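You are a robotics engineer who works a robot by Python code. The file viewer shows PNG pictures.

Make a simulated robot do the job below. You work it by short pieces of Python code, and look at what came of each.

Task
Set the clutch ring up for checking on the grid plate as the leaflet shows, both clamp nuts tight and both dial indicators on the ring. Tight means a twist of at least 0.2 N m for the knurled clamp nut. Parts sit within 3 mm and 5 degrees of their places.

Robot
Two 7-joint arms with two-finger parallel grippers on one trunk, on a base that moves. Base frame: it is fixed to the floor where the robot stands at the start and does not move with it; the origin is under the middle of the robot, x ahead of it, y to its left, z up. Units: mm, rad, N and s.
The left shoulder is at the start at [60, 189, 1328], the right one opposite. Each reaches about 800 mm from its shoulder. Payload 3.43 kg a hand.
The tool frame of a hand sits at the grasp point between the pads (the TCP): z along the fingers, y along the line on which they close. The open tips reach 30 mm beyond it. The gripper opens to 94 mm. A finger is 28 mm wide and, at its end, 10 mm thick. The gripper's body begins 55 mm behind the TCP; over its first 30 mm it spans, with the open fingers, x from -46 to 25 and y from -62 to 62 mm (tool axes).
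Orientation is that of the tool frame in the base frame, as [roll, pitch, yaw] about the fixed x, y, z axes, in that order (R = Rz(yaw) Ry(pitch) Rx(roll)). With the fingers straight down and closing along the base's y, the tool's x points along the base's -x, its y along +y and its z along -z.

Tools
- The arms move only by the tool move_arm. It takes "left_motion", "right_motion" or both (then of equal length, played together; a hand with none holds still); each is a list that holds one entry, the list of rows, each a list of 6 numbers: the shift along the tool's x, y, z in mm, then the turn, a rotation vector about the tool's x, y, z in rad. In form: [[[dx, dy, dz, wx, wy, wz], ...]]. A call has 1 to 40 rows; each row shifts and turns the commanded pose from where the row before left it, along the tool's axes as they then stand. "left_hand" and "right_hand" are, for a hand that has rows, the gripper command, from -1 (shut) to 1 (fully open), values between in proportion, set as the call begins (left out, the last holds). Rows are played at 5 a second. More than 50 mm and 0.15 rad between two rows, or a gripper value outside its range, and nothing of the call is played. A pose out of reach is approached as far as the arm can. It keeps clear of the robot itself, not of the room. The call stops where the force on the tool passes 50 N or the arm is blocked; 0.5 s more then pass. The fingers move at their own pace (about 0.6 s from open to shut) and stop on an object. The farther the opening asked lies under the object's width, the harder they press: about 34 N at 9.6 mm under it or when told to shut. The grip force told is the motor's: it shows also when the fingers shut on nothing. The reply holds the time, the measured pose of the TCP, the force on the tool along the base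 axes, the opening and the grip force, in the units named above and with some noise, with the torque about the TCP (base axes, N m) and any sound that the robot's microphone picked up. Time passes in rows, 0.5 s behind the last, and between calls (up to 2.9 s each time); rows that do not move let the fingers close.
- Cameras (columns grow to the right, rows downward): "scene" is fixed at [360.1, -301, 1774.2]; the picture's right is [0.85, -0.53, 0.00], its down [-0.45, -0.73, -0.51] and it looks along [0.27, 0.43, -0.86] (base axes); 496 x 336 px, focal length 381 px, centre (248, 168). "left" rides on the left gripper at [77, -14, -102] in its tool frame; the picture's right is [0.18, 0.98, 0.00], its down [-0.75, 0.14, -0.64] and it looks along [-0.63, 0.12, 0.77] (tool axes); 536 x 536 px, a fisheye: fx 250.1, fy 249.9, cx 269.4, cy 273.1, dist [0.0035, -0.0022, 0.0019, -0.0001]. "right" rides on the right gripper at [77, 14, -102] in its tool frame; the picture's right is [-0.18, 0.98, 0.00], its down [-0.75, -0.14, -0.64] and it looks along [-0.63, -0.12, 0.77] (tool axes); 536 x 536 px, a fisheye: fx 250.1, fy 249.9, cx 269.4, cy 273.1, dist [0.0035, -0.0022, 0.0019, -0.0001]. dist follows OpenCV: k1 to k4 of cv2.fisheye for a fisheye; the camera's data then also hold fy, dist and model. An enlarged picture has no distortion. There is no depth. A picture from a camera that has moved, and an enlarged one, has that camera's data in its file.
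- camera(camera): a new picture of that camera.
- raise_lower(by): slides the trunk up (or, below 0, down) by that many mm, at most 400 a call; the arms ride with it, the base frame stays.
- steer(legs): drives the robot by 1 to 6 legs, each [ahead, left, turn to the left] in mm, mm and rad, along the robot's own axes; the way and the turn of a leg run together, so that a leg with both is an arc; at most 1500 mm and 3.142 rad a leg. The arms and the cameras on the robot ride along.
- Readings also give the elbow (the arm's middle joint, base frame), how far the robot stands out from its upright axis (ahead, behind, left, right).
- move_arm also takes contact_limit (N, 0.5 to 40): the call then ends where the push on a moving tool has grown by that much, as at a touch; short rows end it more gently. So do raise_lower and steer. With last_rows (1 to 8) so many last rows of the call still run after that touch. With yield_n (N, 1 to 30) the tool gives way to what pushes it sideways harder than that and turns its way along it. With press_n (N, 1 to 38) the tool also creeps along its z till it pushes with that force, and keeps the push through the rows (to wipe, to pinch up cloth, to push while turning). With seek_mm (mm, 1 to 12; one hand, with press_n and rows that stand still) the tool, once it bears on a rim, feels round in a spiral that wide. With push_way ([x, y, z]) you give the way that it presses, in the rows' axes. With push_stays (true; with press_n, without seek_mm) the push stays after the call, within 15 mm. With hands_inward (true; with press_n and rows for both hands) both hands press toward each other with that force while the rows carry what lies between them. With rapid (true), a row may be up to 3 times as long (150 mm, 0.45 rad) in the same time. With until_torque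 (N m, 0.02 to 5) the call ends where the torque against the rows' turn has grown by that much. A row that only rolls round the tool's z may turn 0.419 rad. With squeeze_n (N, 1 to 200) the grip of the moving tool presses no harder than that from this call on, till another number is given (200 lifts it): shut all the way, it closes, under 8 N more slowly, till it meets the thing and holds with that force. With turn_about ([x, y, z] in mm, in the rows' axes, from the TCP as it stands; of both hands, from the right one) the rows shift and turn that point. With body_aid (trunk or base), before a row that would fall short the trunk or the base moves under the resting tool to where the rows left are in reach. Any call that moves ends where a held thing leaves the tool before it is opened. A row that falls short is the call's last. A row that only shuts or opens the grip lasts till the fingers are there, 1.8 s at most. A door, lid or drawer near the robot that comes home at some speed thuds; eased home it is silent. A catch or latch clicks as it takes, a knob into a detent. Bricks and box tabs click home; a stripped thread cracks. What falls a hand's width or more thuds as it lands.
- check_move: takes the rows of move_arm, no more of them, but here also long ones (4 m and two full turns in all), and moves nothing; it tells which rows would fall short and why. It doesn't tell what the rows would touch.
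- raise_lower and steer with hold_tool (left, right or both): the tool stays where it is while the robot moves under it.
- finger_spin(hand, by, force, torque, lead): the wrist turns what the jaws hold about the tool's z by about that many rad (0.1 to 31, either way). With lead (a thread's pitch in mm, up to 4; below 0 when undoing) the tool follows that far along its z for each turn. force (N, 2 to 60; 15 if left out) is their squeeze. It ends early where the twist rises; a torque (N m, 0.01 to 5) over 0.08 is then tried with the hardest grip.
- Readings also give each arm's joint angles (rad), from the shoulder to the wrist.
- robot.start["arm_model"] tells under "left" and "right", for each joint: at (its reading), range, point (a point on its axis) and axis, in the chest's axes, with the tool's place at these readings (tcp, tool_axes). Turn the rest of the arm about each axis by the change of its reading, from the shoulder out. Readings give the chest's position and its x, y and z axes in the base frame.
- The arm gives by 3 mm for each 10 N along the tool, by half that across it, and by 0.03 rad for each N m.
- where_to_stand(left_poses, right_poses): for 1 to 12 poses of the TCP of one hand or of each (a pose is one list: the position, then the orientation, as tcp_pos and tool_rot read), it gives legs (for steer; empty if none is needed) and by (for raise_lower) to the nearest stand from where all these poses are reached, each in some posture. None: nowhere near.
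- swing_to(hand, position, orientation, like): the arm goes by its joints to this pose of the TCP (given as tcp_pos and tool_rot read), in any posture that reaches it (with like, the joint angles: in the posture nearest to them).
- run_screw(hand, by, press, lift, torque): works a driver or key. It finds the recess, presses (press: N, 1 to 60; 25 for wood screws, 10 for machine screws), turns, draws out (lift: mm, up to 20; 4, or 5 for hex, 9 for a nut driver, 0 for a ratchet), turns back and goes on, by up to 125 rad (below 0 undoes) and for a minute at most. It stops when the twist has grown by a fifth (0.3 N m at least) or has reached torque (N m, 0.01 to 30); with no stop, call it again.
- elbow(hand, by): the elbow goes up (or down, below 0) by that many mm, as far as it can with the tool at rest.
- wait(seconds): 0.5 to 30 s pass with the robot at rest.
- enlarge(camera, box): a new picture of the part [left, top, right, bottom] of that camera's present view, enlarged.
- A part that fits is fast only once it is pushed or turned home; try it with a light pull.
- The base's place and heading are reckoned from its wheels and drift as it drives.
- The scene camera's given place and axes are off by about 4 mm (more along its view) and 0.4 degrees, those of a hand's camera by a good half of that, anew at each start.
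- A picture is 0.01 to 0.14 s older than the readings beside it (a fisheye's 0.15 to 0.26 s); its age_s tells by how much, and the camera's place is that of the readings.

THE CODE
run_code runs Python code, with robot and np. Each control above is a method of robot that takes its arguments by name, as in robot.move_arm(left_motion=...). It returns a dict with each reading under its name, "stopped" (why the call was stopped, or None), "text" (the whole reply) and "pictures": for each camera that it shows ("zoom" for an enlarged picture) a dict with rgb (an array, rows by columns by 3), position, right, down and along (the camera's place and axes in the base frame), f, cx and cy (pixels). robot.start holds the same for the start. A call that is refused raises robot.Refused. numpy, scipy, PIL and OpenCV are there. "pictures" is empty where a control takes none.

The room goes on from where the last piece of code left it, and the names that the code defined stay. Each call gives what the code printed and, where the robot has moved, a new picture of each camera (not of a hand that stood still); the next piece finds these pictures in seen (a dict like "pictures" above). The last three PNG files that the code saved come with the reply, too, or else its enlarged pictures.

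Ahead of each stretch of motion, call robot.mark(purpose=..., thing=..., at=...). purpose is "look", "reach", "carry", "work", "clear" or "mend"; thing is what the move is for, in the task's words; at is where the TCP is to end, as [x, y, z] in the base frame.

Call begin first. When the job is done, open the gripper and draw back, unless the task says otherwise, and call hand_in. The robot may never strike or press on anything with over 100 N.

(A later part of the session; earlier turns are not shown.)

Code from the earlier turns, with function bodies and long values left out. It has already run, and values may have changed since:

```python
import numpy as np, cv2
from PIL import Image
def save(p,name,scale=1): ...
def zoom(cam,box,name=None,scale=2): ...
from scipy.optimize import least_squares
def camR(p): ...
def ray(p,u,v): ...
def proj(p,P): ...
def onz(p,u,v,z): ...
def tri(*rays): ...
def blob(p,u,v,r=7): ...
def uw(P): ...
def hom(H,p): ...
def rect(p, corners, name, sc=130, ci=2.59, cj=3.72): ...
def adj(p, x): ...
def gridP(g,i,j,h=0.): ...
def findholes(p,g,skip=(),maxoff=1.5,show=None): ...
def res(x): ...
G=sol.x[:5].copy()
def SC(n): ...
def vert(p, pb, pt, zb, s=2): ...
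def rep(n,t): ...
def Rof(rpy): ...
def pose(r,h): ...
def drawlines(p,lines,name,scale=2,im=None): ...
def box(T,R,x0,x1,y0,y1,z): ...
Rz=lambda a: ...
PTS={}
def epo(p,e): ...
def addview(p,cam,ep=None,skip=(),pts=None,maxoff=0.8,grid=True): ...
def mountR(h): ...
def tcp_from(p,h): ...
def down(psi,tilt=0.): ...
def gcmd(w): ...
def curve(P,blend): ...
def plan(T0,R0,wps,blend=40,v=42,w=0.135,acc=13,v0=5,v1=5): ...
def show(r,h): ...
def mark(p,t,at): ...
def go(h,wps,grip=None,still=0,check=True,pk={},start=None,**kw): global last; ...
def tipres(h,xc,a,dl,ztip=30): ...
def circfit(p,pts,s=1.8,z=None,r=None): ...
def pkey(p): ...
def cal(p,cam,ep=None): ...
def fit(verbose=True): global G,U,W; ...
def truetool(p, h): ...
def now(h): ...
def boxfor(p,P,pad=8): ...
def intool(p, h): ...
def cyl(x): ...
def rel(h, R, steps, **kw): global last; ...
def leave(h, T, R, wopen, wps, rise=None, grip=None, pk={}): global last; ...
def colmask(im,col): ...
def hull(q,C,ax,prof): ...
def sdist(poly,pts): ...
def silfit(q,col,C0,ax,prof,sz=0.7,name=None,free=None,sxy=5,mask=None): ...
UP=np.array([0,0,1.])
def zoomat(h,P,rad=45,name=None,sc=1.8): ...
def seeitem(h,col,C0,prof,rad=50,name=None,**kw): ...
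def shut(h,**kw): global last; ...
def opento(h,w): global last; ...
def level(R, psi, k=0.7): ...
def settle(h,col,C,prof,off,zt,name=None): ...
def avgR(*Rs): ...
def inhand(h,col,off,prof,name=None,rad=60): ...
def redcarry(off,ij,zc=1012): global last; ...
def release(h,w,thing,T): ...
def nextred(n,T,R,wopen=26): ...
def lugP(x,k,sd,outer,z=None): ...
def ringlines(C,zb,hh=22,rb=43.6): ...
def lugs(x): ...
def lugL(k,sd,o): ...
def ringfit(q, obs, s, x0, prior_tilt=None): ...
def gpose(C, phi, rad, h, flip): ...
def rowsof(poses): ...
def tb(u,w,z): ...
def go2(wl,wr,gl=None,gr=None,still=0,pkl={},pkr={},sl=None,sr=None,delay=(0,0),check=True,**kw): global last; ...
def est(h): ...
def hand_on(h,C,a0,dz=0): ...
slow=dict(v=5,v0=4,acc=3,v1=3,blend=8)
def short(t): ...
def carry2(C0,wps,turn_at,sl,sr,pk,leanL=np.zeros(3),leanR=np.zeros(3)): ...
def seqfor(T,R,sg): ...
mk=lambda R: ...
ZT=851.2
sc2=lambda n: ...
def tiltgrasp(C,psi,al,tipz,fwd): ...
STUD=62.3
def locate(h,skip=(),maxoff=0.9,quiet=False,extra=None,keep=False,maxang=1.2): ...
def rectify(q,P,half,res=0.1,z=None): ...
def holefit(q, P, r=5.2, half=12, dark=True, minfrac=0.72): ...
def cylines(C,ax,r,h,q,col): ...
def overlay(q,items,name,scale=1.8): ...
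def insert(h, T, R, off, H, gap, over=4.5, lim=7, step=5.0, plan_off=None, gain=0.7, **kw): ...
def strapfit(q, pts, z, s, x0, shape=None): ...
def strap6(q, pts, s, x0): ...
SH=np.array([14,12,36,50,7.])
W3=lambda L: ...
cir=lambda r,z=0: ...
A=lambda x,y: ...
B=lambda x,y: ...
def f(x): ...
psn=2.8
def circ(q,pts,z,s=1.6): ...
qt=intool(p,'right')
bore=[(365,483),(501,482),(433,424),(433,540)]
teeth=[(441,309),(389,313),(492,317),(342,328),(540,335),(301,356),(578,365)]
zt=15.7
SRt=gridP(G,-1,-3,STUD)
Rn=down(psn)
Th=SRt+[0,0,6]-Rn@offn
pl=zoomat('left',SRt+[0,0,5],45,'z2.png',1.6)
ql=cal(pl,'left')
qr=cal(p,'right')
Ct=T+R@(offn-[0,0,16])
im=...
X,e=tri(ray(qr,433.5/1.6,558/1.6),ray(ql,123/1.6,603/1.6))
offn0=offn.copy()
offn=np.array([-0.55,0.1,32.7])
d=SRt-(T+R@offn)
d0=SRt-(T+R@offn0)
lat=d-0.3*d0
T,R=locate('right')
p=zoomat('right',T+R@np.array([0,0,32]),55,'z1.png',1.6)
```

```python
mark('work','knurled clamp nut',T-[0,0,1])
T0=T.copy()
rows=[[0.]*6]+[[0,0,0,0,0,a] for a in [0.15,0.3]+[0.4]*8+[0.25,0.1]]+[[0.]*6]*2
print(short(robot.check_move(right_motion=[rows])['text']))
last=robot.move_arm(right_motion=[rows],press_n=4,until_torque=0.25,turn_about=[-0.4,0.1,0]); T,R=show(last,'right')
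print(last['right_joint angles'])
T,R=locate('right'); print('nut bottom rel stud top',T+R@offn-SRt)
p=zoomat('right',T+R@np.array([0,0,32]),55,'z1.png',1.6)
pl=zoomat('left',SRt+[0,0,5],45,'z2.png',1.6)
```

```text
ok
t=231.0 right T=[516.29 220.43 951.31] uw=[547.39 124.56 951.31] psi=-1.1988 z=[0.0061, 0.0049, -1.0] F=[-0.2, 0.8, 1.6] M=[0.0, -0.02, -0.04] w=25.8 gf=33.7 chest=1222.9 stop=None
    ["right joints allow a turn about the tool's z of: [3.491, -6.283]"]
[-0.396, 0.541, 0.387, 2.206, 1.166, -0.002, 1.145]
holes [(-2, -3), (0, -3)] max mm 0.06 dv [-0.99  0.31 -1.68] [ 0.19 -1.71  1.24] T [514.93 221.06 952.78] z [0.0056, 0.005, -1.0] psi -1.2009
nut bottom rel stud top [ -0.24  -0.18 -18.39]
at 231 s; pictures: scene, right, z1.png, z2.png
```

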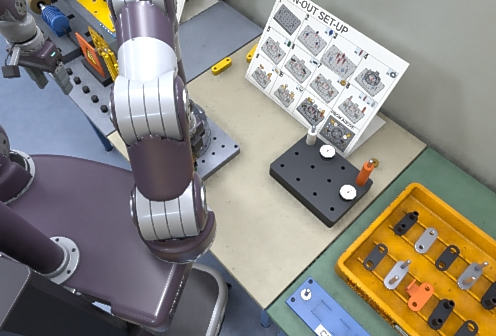

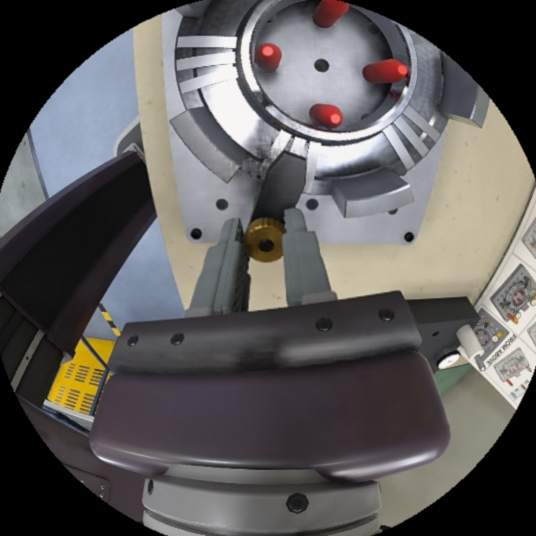

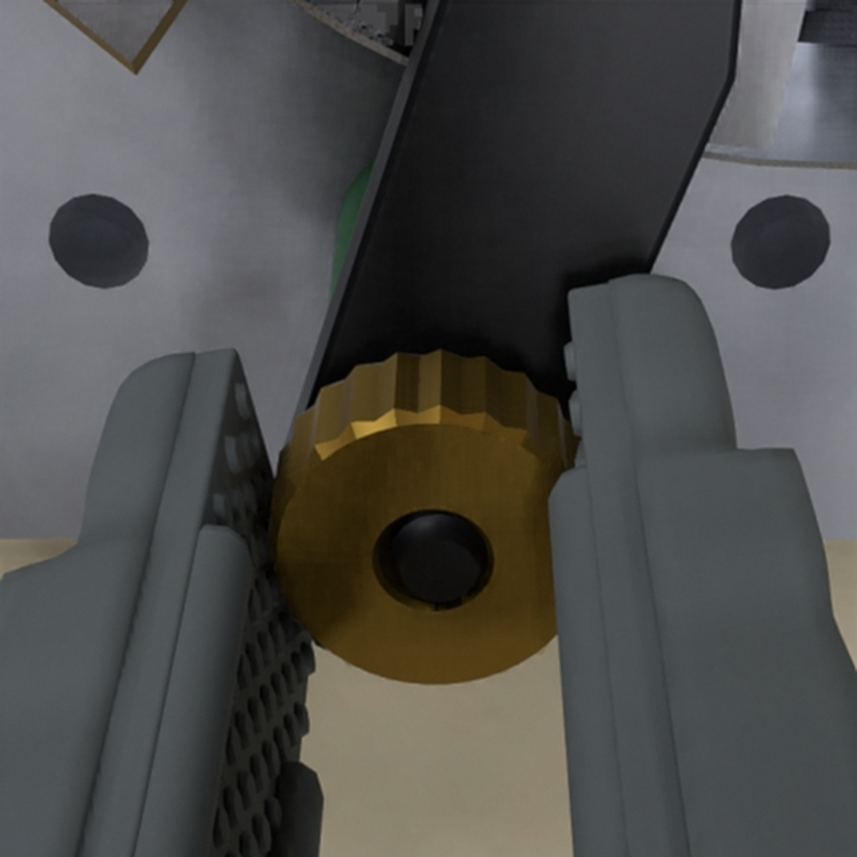

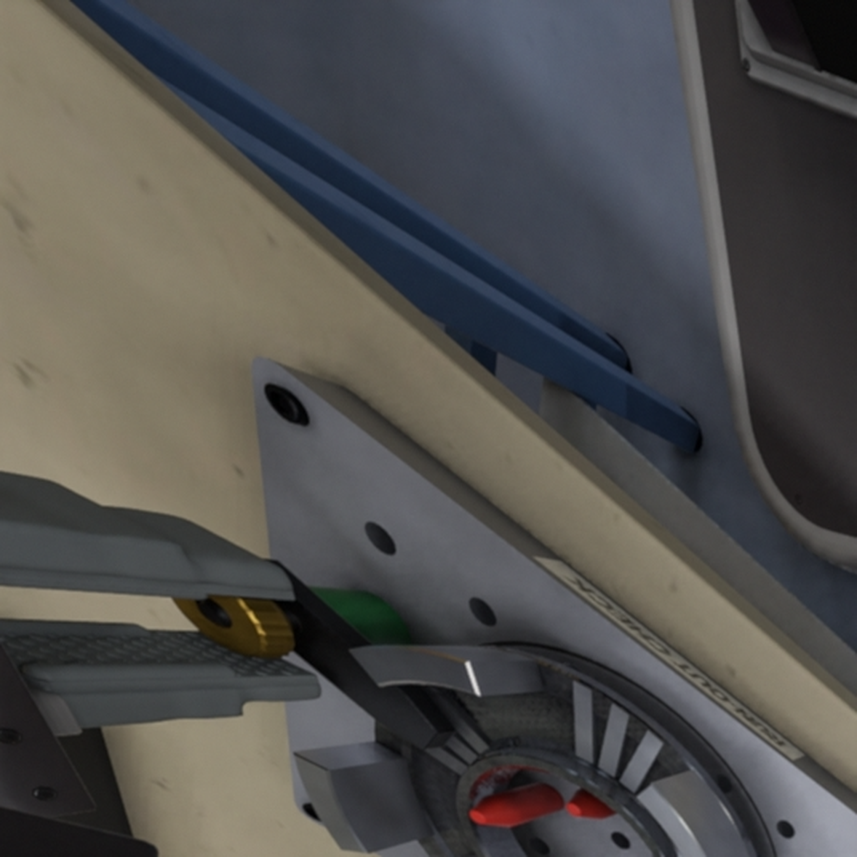

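```python
mark('work','knurled clamp nut',T-[0,0,4])
last=robot.finger_spin(hand='right',by=31,force=15,torque=0.4,lead=1.1); T,R=show(last,'right')
T,R=locate('right')
p=zoomat('right',gridP(G,-1,-3,48),55,'z1.png',1.6)
pl=zoomat('left',SRt+[0,0,5],45,'z2.png',1.6)
```

```text
t=290.2 right T=[516.11 221.44 949.09] uw=[547.38 125.58 949.09] psi=1.9185 z=[0.0038, -0.0046, -1.0] F=[-0.2, 0.0, -0.3] M=[0.01, -0.02, 0.03] w=40.4 gf=0.1 chest=1222.9 stop=None
    ['fingers rolled: 18.85', 'strokes: 7']
holes [(-2, -3), (0, -3), (1, -3), (2, -3), (2, -2)] max mm 0.03 dv [ 0.58  0.58 -0.57] [-0.31  0.46 -0.2 ] T [515.45 221.45 949.92] z [0.0035, -0.0044, -1.0] psi 1.9189
at 290 s; pictures: scene, right, z1.png, z2.png
```

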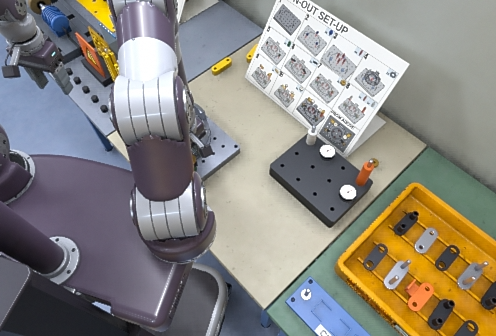

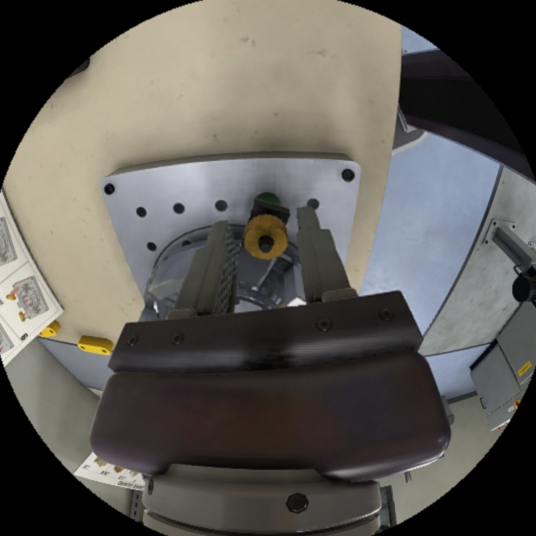

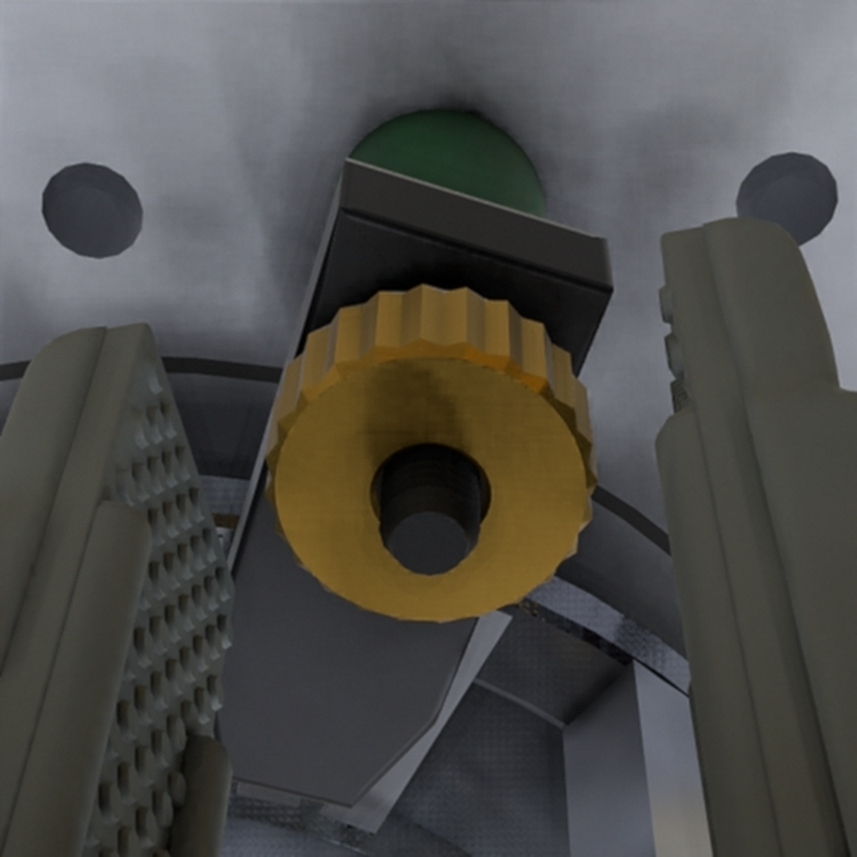

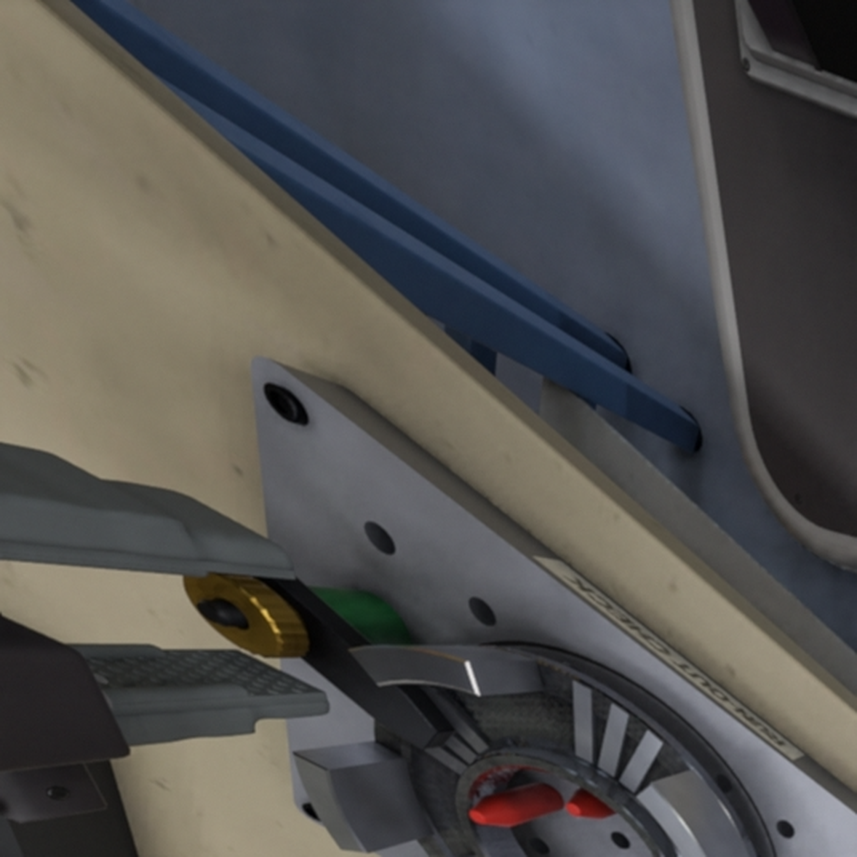

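```python
print(last['text']); q=cal(p,'right')
bore=[(370,497),(491,495),(430,441)]
teeth=[(421,343),(375,346),(467,344),(333,359),(510,355),(298,383),(547,378),(264,488),(598,484)]
print(SRt)
for z in (930,931,932,933,934): print(z,circ(q,teeth,z-1))
print(tri(ray(q,430.5/1.6,544/1.6),(SRt,UP)))
sp=[None,(613,290),(342,207),None,(437,725),(232,777),(353,804)]
print(strapfit(q,sp,G[2]+38,1.6,np.r_[SRt[:2],1.43],shape=SH*0.99)[:2]-SRt[:2])
```

```text
clock: 290.2
left_tcp_pos: [314.1, 495.6, 1095.2]
left_tool_rot: [3.137, -0.001, -2.421]
left_ft_force: [0.0, -0.1, -0.6]
left_mean force: [-0.12, 0.14, -0.03]
left_torque: [0.01, 0.01, -0.04]
left_grip_width: 57.7
left_grip_force: 0.1
left_joint angles: [0.227, 0.059, 0.37, 2.154, -0.007, 0.555, -0.216]
left_elbow: [215.0, 354.0, 1512.5]
right_tcp_pos: [516.1, 221.7, 949.8]
right_tool_rot: [-3.141, -0.008, -1.22]
right_ft_force: [-0.2, 0.0, -0.3]
right_mean force: [0.23, -0.01, 0.15]
right_torque: [0.01, -0.02, 0.03]
right_grip_width: 40.4
right_grip_force: 0.1
right_joint angles: [-0.396, 0.531, 0.417, 2.182, 2.754, -0.016, 2.721]
right_elbow: [499.0, 186.8, 1423.7]
trunk travel left (down, up): [-796.0, 194.0]
robot x, y, heading: [223.9, 87.5, 0.714]
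stands out: [383.0, 236.0, 301.0, 274.0]
chest position: [228.0, 86.0, 1222.9]
chest axes: [[0.7552, 0.6555, -0.0011], [-0.6555, 0.7552, -0.0005], [0.0005, 0.0012, 1.0]]
stops so far: 2, the hardest at 52 N
fingers rolled: 18.85
strokes: 7
[515.64 220.93 938.46]
930 (array([515.67, 221.86,  13.69]), np.float64(0.42862813008908773))
931 (array([515.75, 221.23,  13.59]), np.float64(0.42524513457223456))
932 (array([515.83, 220.6 ,  13.48]), np.float64(0.42186213888289537))
933 (array([515.92, 219.97,  13.37]), np.float64(0.41847914335404646))
934 (array([516.  , 219.34,  13.26]), np.float64(0.41509614790634863))
(array([515.63, 220.92, 938.13]), [np.float64(0.018607709007327243), np.float64(0.018607709007347022)])
strap [513.08 221.66   1.52] dir 76.86 max px 120.9
[-2.56  0.73]
at 290 s; pictures: none, as the robot has not moved
```

```python
sp=[None,(613,290),(342,207),(437,725),None,(353,804),None]
print(strapfit(q,sp,G[2]+38,1.6,np.r_[SRt[:2],1.43],shape=SH*0.99)[:2]-SRt[:2])
mark('work','knurled clamp nut',T-[0,0,1])
last=robot.finger_spin(hand='right',by=15,force=15,torque=0.4,lead=1.1); T,R=show(last,'right'); print(last['right_joint angles'])
T,R=locate('right')
p=zoomat('right',gridP(G,-1,-3,48),60,'z1.png',1.6)
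pl=zoomat('left',SRt+[0,0,5],45,'z2.png',1.6)
```

```text
strap [515.94 221.12   1.42] dir 71.20 max px 2.4
[0.3  0.19]
t=333.1 right T=[517.06 221.47 949.36] uw=[548.33 125.44 949.36] psi=-2.7774 z=[-0.0025, -0.0045, -1.0] F=[1.0, 1.2, 0.4] M=[-0.03, -0.03, 0.01] w=39.9 gf=0.1 chest=1222.9 stop=the twist at the wrist rose to the torque asked for
    ['fingers rolled: 7.714', 'strokes: 5', 'stopped: the twist at the wrist rose to the torque asked for']
[-0.391, 0.593, 0.316, 2.236, 1.967, 0.0, 1.913]
holes [(0, -3), (1, -3), (2, -3), (2, -2), (2, 3)] max mm 0.04 dv [-0.25  0.95  0.69] [-1.27  0.59 -0.  ] T [515.74 221.41 949.54] z [-0.0037, -0.0052, -1.0] psi -2.7771
at 333 s; pictures: scene, right, z1.png, z2.png
```

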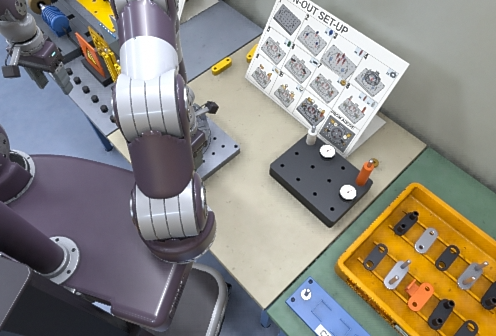

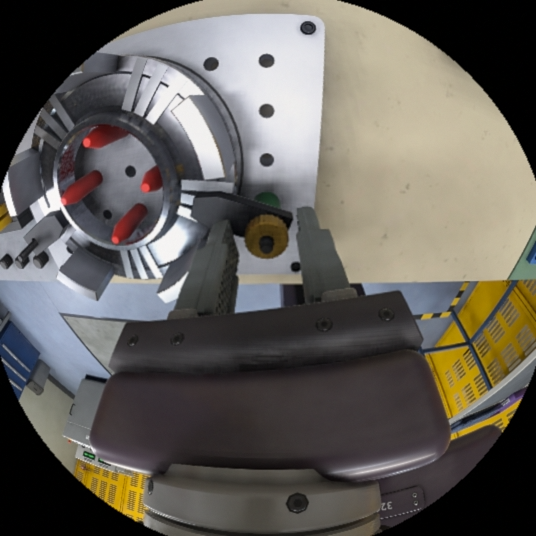

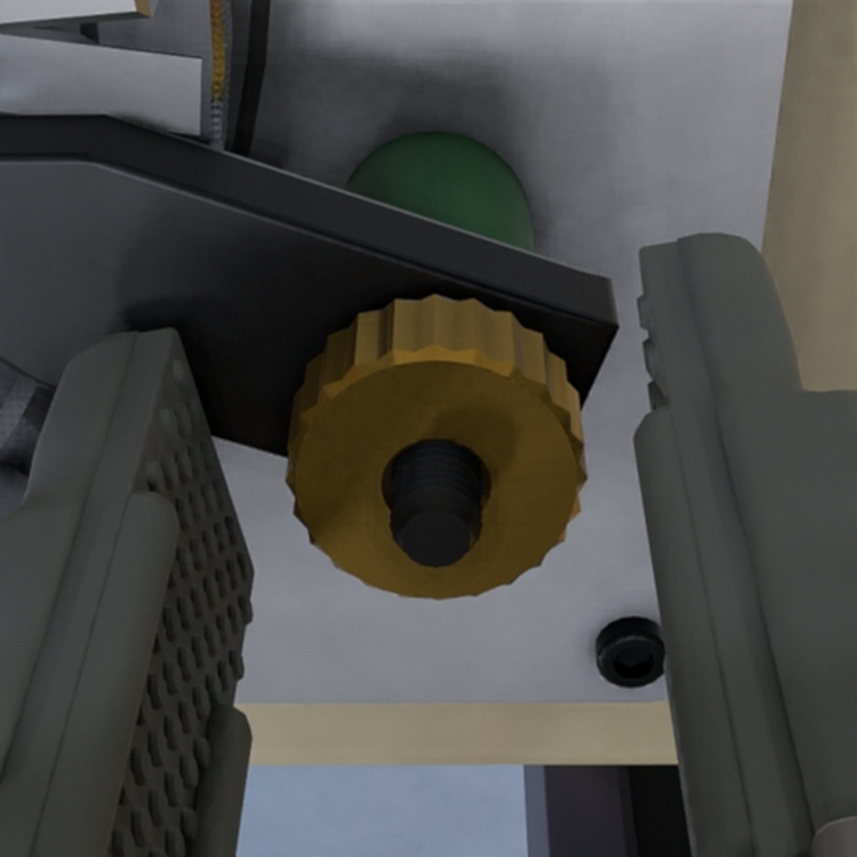

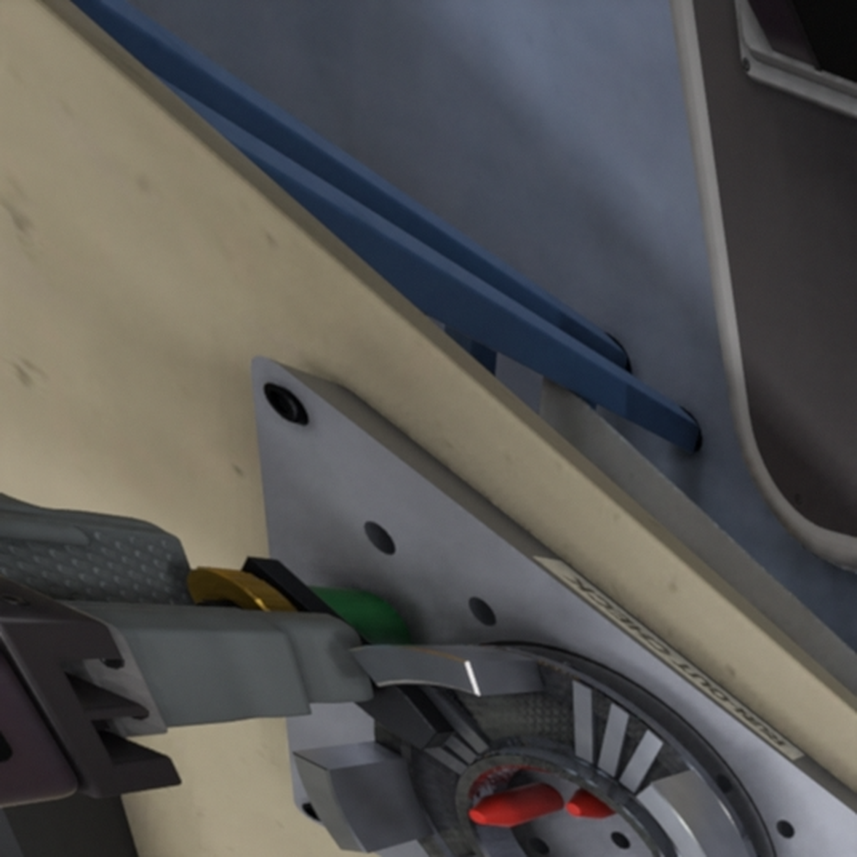

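```python
q=cal(p,'right')
teeth=[(434,345),(391,348),(478,348),(352,361),(518,365),(286,485),(587,486)]
for z in (929,930,931): print(z,circ(q,teeth,z-1))
sp=[None,None,(618,326),None,(100,161),None,None]
f=lambda a: np.concatenate([proj(q,gridP(G,-1,-3,38)+Rz(a[0])@np.array([l[0]*.99,l[1]*.99,0])+[a[1],a[2],0])-(np.array(px)+.5)/1.6 for l,px in (([-14,-12],(618,326)),([36,-12],(100,161)))])
s=least_squares(f,[1.42,0,0]); print(np.degrees(s.x[0]-G[3]),s.x[1:],s.fun)
N2=np.array([947.5,-26.3,865.2]); ps2=G[3]+np.pi/2
T,R=est('right'); ps0=-2.777
Tg=np.r_[N2[:2],883.5]; A0=T+[0,0,75]; A3=Tg+[0,0,185]
def mk(fr):
    return [(A0,down(ps0+fr[0]*(ps2-ps0))),(A0+(A3-A0)*0.3+[0,0,15],down(ps0+fr[1]*(ps2-ps0))),(A0+(A3-A0)*0.62+[0,0,15],down(ps0+fr[2]*(ps2-ps0))),(A3,down(ps2)),(Tg+[0,0,30],None)]
for fr in ((0.1,0.45,0.75),(0.2,0.6,0.85),(0.3,0.7,0.9)):
    wps=mk(fr); rows,X=plan(T,R,wps,blend=[25,60,60,40],w=0.147); print(len(rows), robot.check_move(right_motion=[rows[:40]])['text'][:400])
```

```text
929 (array([515.01, 220.86,  13.59]), np.float64(0.23168250370010313))
930 (array([515.65, 220.97,  13.48]), np.float64(0.22985215641805645))
931 (array([516.29, 221.07,  13.37]), np.float64(0.2280218091229571))
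70.87398196388297 [ 0.38 -0.28] [ 2.59  1.18 -2.41 -0.52]
37 right hand would fall short: row 4, 10, 12, 14, 16, 18, 20, 22, 24, 26, 28, 29, 30, 31, 32 (row 4: joint 4, 5 at its end (1 is at the shoulder); short by 17.0 mm and 0.105 rad; another posture of the arm reaches the last pose; with body_aid the robot looks for a place from which the rows are in reach)
37 right hand would fall short: row 6, 12, 19, 21, 23, 25, 27, 29, 30, 31, 32 (row 6: joint 4, 5 at its end (1 is at the shoulder); short by 12.0 mm and 0.14 rad; another posture of the arm reaches the last pose; with body_aid the robot looks for a place from which the rows are in reach)
38 right hand would fall short: row 33 (row 33: joint 6 at its end (1 is at the shoulder); short by 22.0 mm and 0.052 rad; another posture of the arm reaches the last pose; with body_aid the robot looks for a place from which the rows are in reach)
at 333 s; pictures: scene
```

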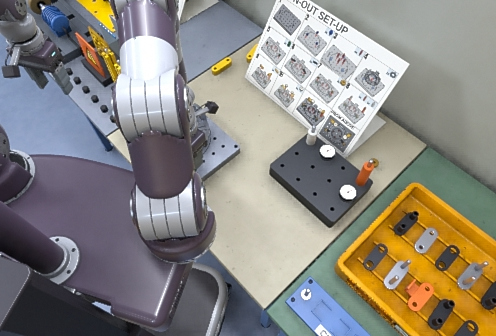

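```python
A3=Tg+[0,0,132]
for fr in ((0.3,0.7,0.9),(0.27,0.66,0.9),(0.24,0.62,0.87)):
    wps=mk(fr); rows,X=plan(T,R,wps,blend=[25,60,60,35],w=0.147); print(len(rows), robot.check_move(right_motion=[rows[:40]])['text'][:300])
wps=mk((0.3,0.7,0.9)); rows,X=plan(T,R,wps,blend=[25,60,60,35],w=0.147); print(np.array([uw(x) for x in X])[::2])
```

```text
37 every row is in reach
37 every row is in reach
36 every row is in reach
[[ 548.29  126.3   949.42]
 [ 548.29  126.3   956.31]
 [ 548.29  126.3   970.81]
 [ 548.29  126.3   986.04]
 [ 548.33  126.27 1001.28]
 [ 551.36  123.69 1015.81]
 [ 565.15  112.   1026.15]
 [ 582.99   96.87 1028.18]
 [ 600.84   81.74 1030.11]
 [ 618.69   66.6  1032.04]
 [ 636.55   51.45 1033.69]
 [ 654.44   36.28 1034.87]
 [ 684.52   10.77 1035.83]
 [ 723.72  -22.47 1035.29]
 [ 762.9   -55.7  1034.01]
 [ 813.73  -98.81 1029.89]
 [ 877.2  -152.63 1021.92]
 [ 927.31 -195.12  986.43]
 [ 927.53 -195.31  925.  ]]
at 333 s; pictures: scene
```

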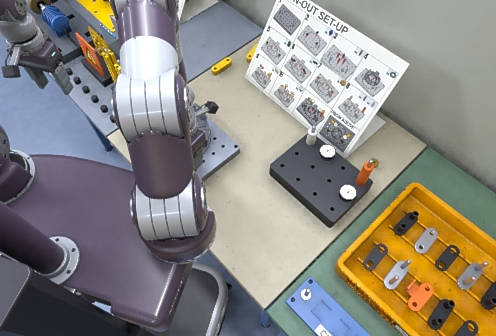

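```python
ps_=zoom('scene',[325,100,415,190],'z1.png',1.8); print(ps_['rgb'].shape)
qs=cal(ps_,'scene')
im=drawlines(qs,[([tb(887,-130,ZT),tb(1040,-130,1108)],(255,0,0)),(N2+cir(13.4),(0,255,255))],'z1.png',2.4)
```

```text
(336, 496, 3)
at 333 s; pictures: z1.png
```

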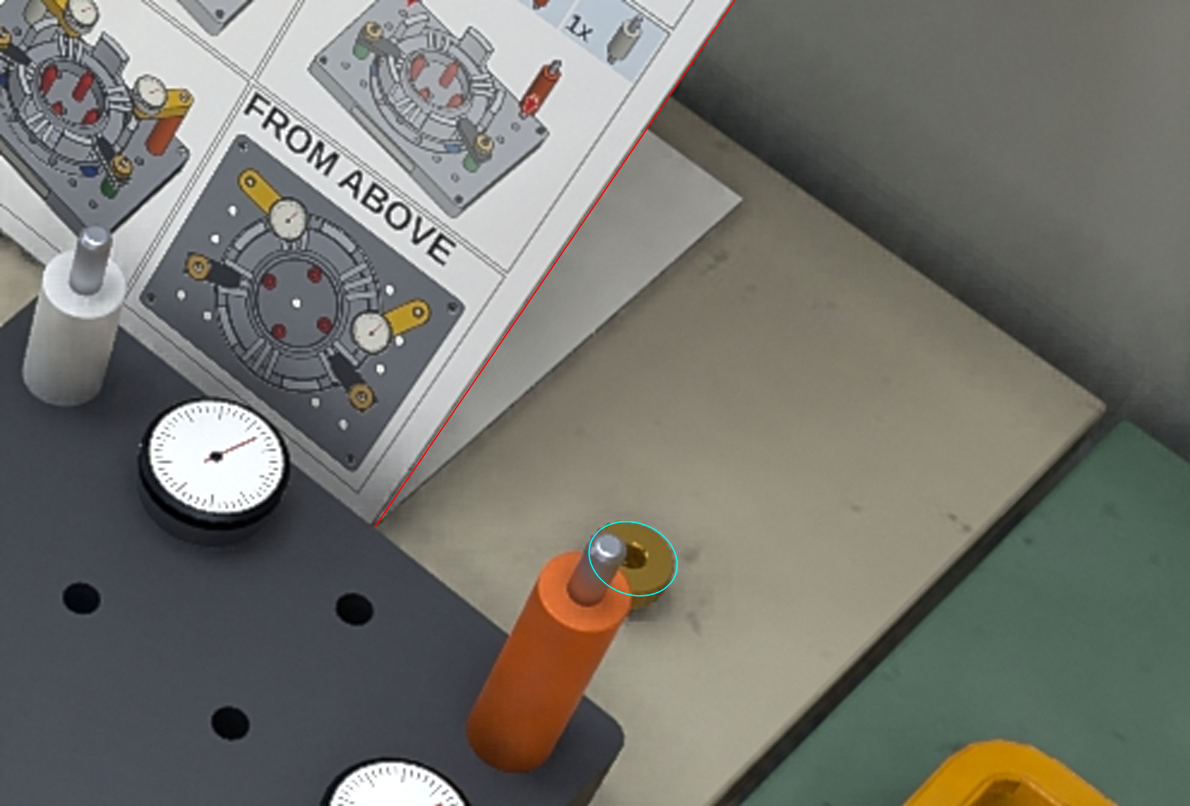

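```python
mark('reach','knurled clamp nut',Tg)
wps=mk((0.24,0.62,0.87))
T,R=go('right',wps,still=3,start=(T,R),pk=dict(blend=[25,60,60,35],w=0.147)); print(last['right_joint angles'])
p=zoomat('right',N2-[0,0,4],45,'z1.png',1.6)
```

```text
t=342.5 right T=[947.28 -28.29 910.62] uw=[ 926.95 -197.22  910.62] psi=1.7472 z=[-0.0033, 0.0041, -1.0] F=[0.0, 0.5, 0.4] M=[-0.01, 0.0, 0.0] w=39.9 gf=0.1 chest=1221.3 stop=None
    ["right joints allow a turn about the tool's z of: [4.712, -1.222]"]
[0.735, 1.466, -0.251, 1.04, 0.005, 0.89, -1.772]
at 342 s; pictures: scene, right, z1.png
```

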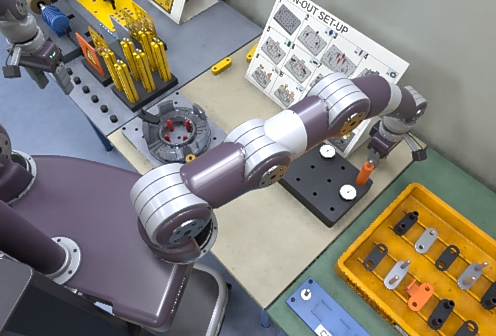

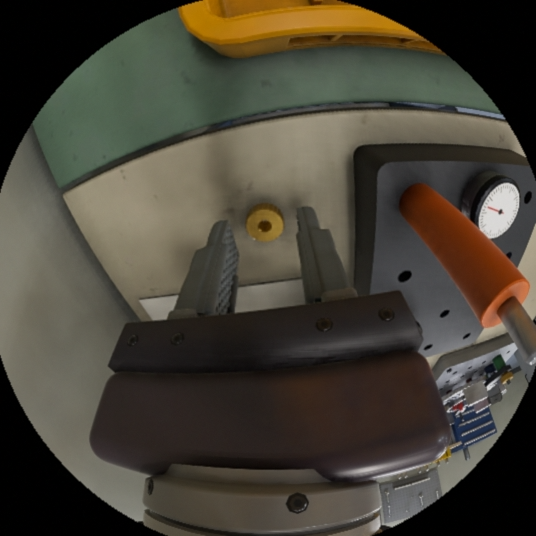

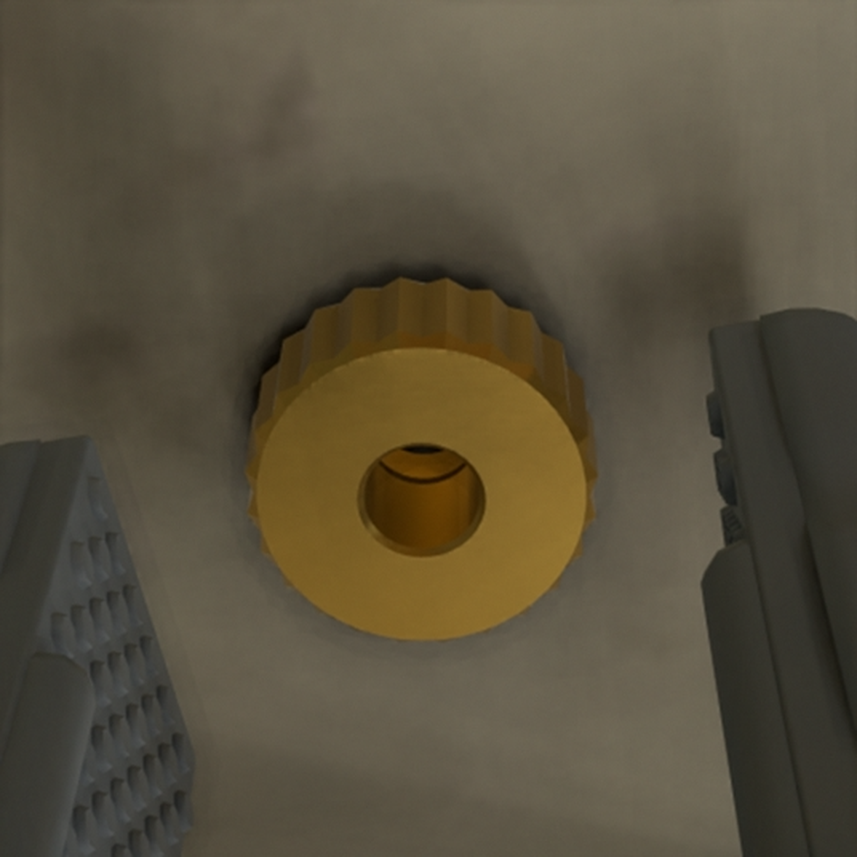

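```python
q=cal(p,'right'); T,R=truetool(p,'right')
bore=[(358,501),(487,500),(422,441),(422,558)]
teeth=[(400,334),(446,333),(353,342),(492,342),(310,364),(534,363),(246,512),(597,510)]
for z in (863,864,865,866): print(z,circ(q,bore,z),circ(q,teeth,z-1))
print(T,pose(last,'right')[0])
po=zoomat('right',PTS['Op']-[0,0,45],110,'z2.png',1.6); qo=cal(po,'right')
pdb=zoomat('right',PTS['DB'],45,'z3.png',1.6); qdb=cal(pdb,'right')
ps_=zoom('scene',[110,85,245,190],'z1.png',2.2)
```

```text
863 (array([948.3 , -23.1 ,   5.06]), np.float64(0.05912929087919849)) (array([948.33, -22.93,  13.84]), np.float64(0.21854427283379074))
864 (array([948.27, -23.67,   5.03]), np.float64(0.05874204273924821)) (array([948.31, -23.49,  13.75]), np.float64(0.2171223025723208))
865 (array([948.25, -24.23,   5.  ]), np.float64(0.05835479459646109)) (array([948.28, -24.05,  13.66]), np.float64(0.2157003320797486))
866 (array([948.23, -24.8 ,   4.96]), np.float64(0.05796754645482416)) (array([948.26, -24.61,  13.57]), np.float64(0.21427836190792426))
[947.28 -28.29 910.62] [947.4 -28.  909.8]
at 342 s; pictures: z2.png, z3.png, z1.png
```

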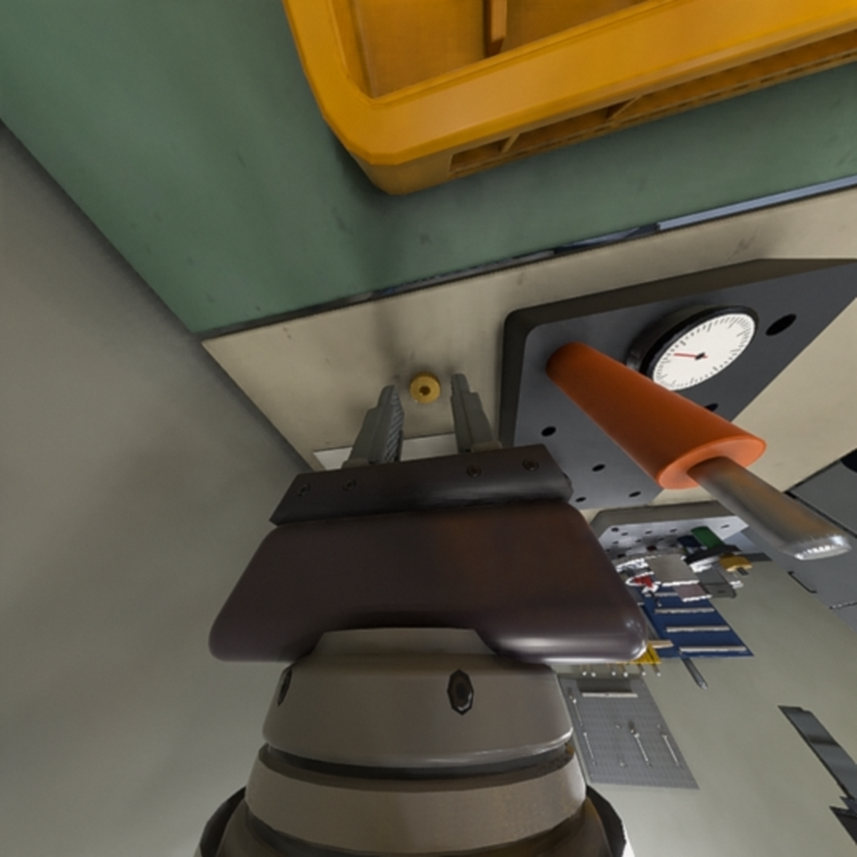

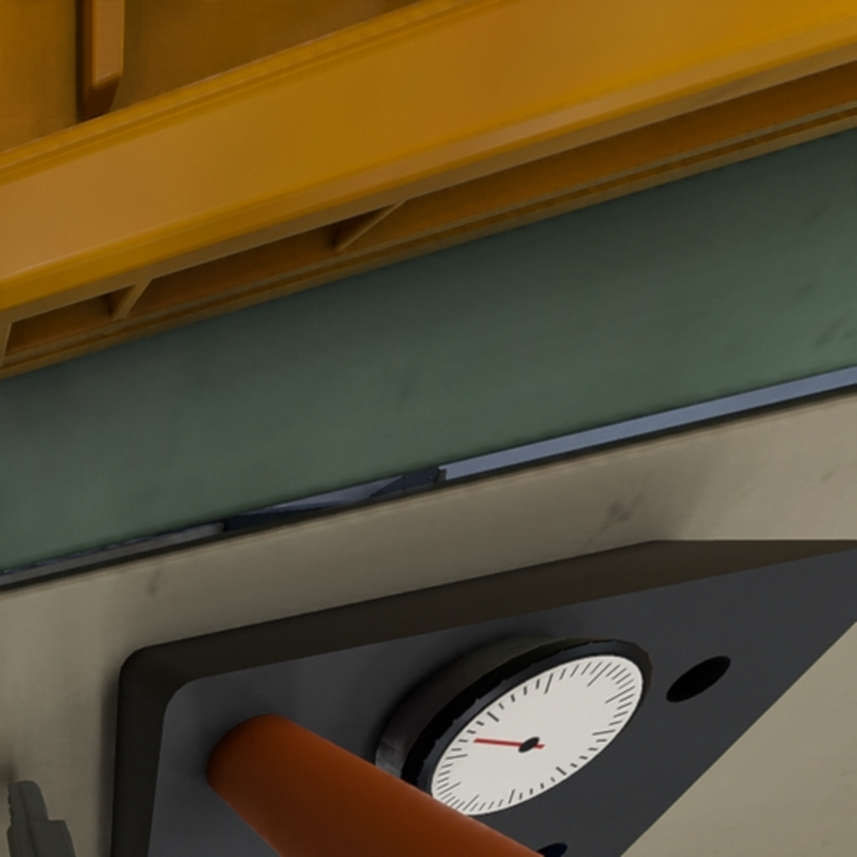

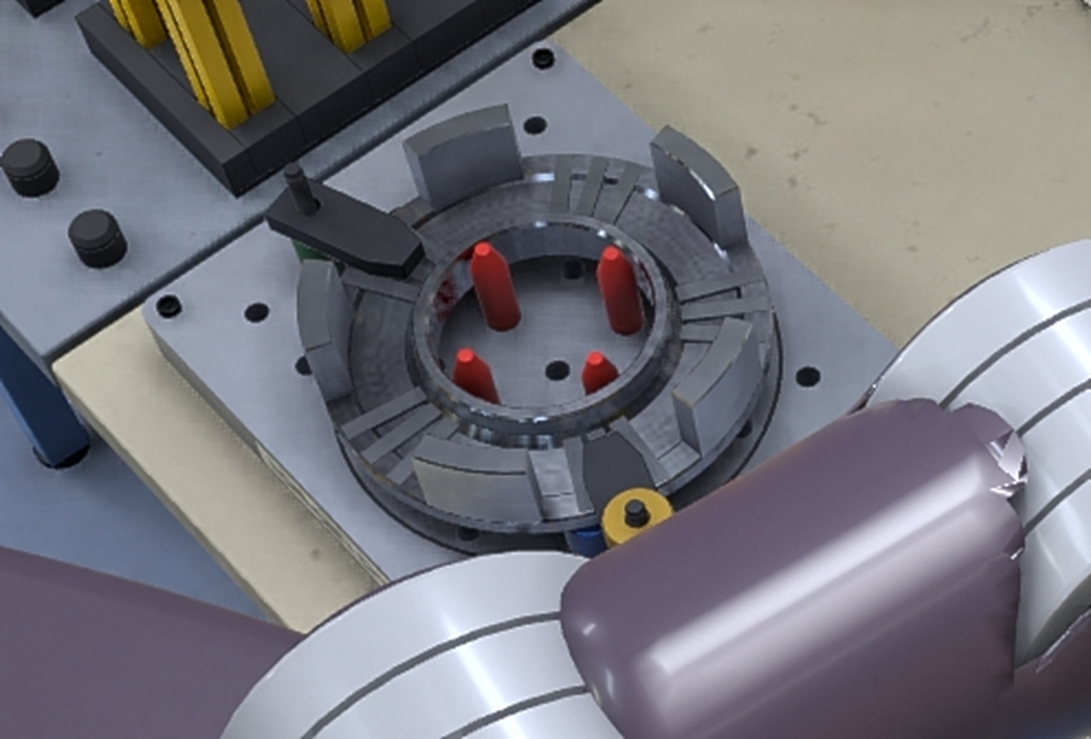

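```python
N2=np.array([948.26,-24.6,866.]); d=np.r_[N2[:2],884.]-T; d[:2]*=0.8; print(d)
mark('reach','knurled clamp nut',T+d)
T,R=go('right',[(T+[d[0],d[1],-8],None),(T+d,None)],still=2,start=(T,R),pk=slow,contact_limit=4)
print('pred in tool',R.T@(N2-T))
p=zoomat('right',N2-[0,0,4],50,'z1.png',1.6)
```

```text
[  0.79   2.95 -26.62]
t=344.2 right T=[949.51 -25.21 884.3 ] uw=[ 929.7  -194.59  884.3 ] psi=1.7477 z=[-0.0046, 0.0039, -1.0] F=[0.7, -0.4, 0.3] M=[-0.04, 0.04, 0.02] w=39.9 gf=0.1 chest=1221.3 stop=None
    ["right joints allow a turn about the tool's z of: [4.712, -1.222]"]
pred in tool [-0.74  1.05 18.31]
at 344 s; pictures: scene, right, z1.png
```

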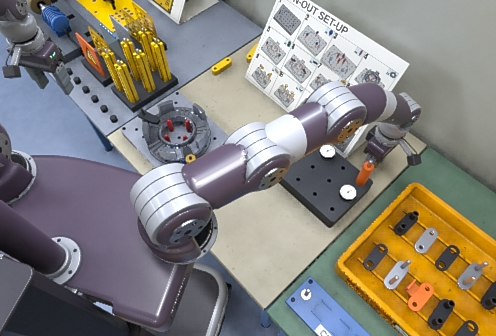

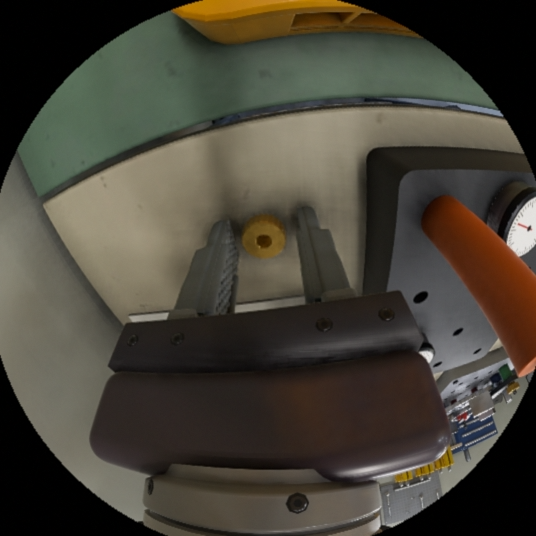

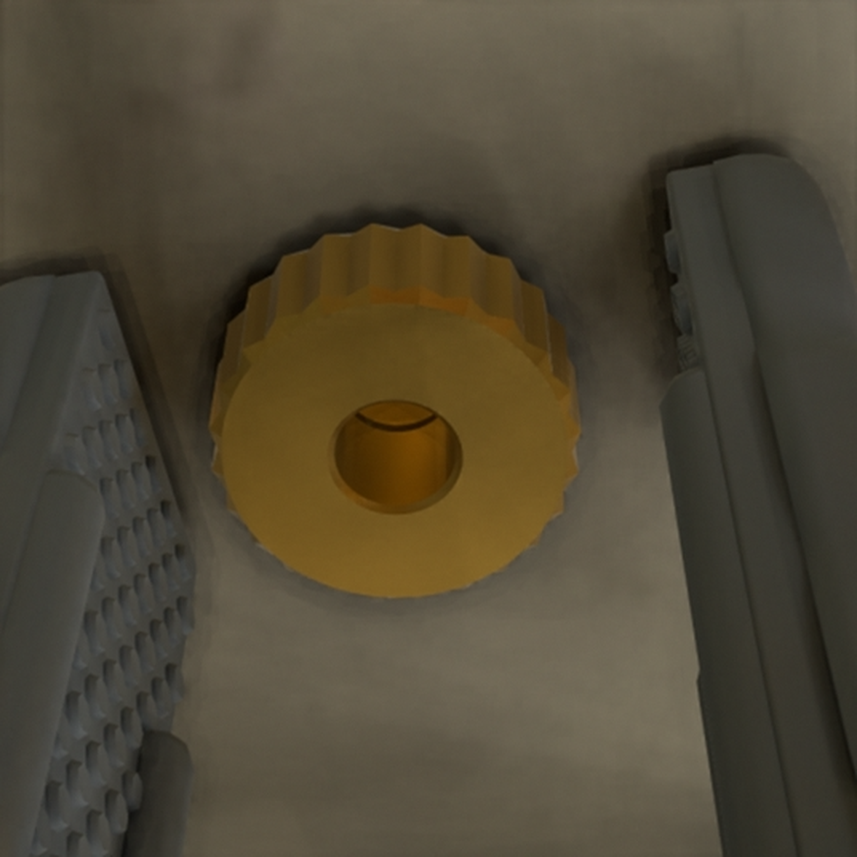

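```python
T,R=shut('right')
p=zoomat('right',T+R@np.array([0,0,20]),50,'z1.png',1.6)
SLt=gridP(G,-1,3,STUD); psl=3.5; Rn=down(psl)
offn=np.array([-0.5,0.1,34.]); Th=SLt+[0,0,5]-Rn@offn
T,R=est('right'); A0=T+[0,0,135]; A3=Th+[0,0,42]
wps=[(A0,None),(A0+(A3-A0)*0.2,down(ps2+0.15)),(A3,Rn),(Th,None)]
rows,X=plan(T,R,wps,blend=[40,40,28]); print(len(rows),robot.check_move(right_motion=[rows])['text']); print(np.array([uw(x) for x in X]))
```

```text
t=344.9 right T=[949.7  -25.18 884.63] uw=[ 929.89 -194.6   884.63] psi=1.7477 z=[-0.0056, 0.0042, -1.0] F=[-0.1, 0.0, 0.3] M=[0.02, 0.01, -0.03] w=25.5 gf=33.9 chest=1221.3 stop=None
    ["right joints allow a turn about the tool's z of: [4.712, -1.222]"]
22 right hand would fall short: row 4 (row 4: joint 6 at its end (1 is at the shoulder); short by 10.0 mm and 0.0 rad; another posture of the arm reaches the last pose; with body_aid the robot looks for a place from which the rows are in reach)
[[ 929.35 -193.95  884.81]
 [ 929.35 -193.95  896.24]
 [ 929.35 -193.95  920.32]
 [ 929.35 -193.95  957.01]
 [ 927.7  -191.64  998.22]
 [ 908.81 -165.18 1019.63]
 [ 884.68 -131.4  1019.77]
 [ 860.55  -97.61 1019.75]
 [ 836.42  -63.82 1019.73]
 [ 812.29  -30.03 1019.71]
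 [ 788.16    3.76 1019.68]
 [ 764.03   37.55 1019.66]
 [ 739.9    71.34 1019.64]
 [ 715.78  105.13 1019.62]
 [ 691.65  138.92 1019.6 ]
 [ 667.52  172.7  1019.57]
 [ 643.39  206.49 1019.55]
 [ 619.26  240.28 1019.53]
 [ 595.13  274.07 1019.51]
 [ 571.    307.86 1019.48]
 [ 550.91  336.   1011.57]
 [ 547.31  341.03  988.89]
 [ 547.31  341.03  977.46]]
at 345 s; pictures: scene, right, z1.png
```

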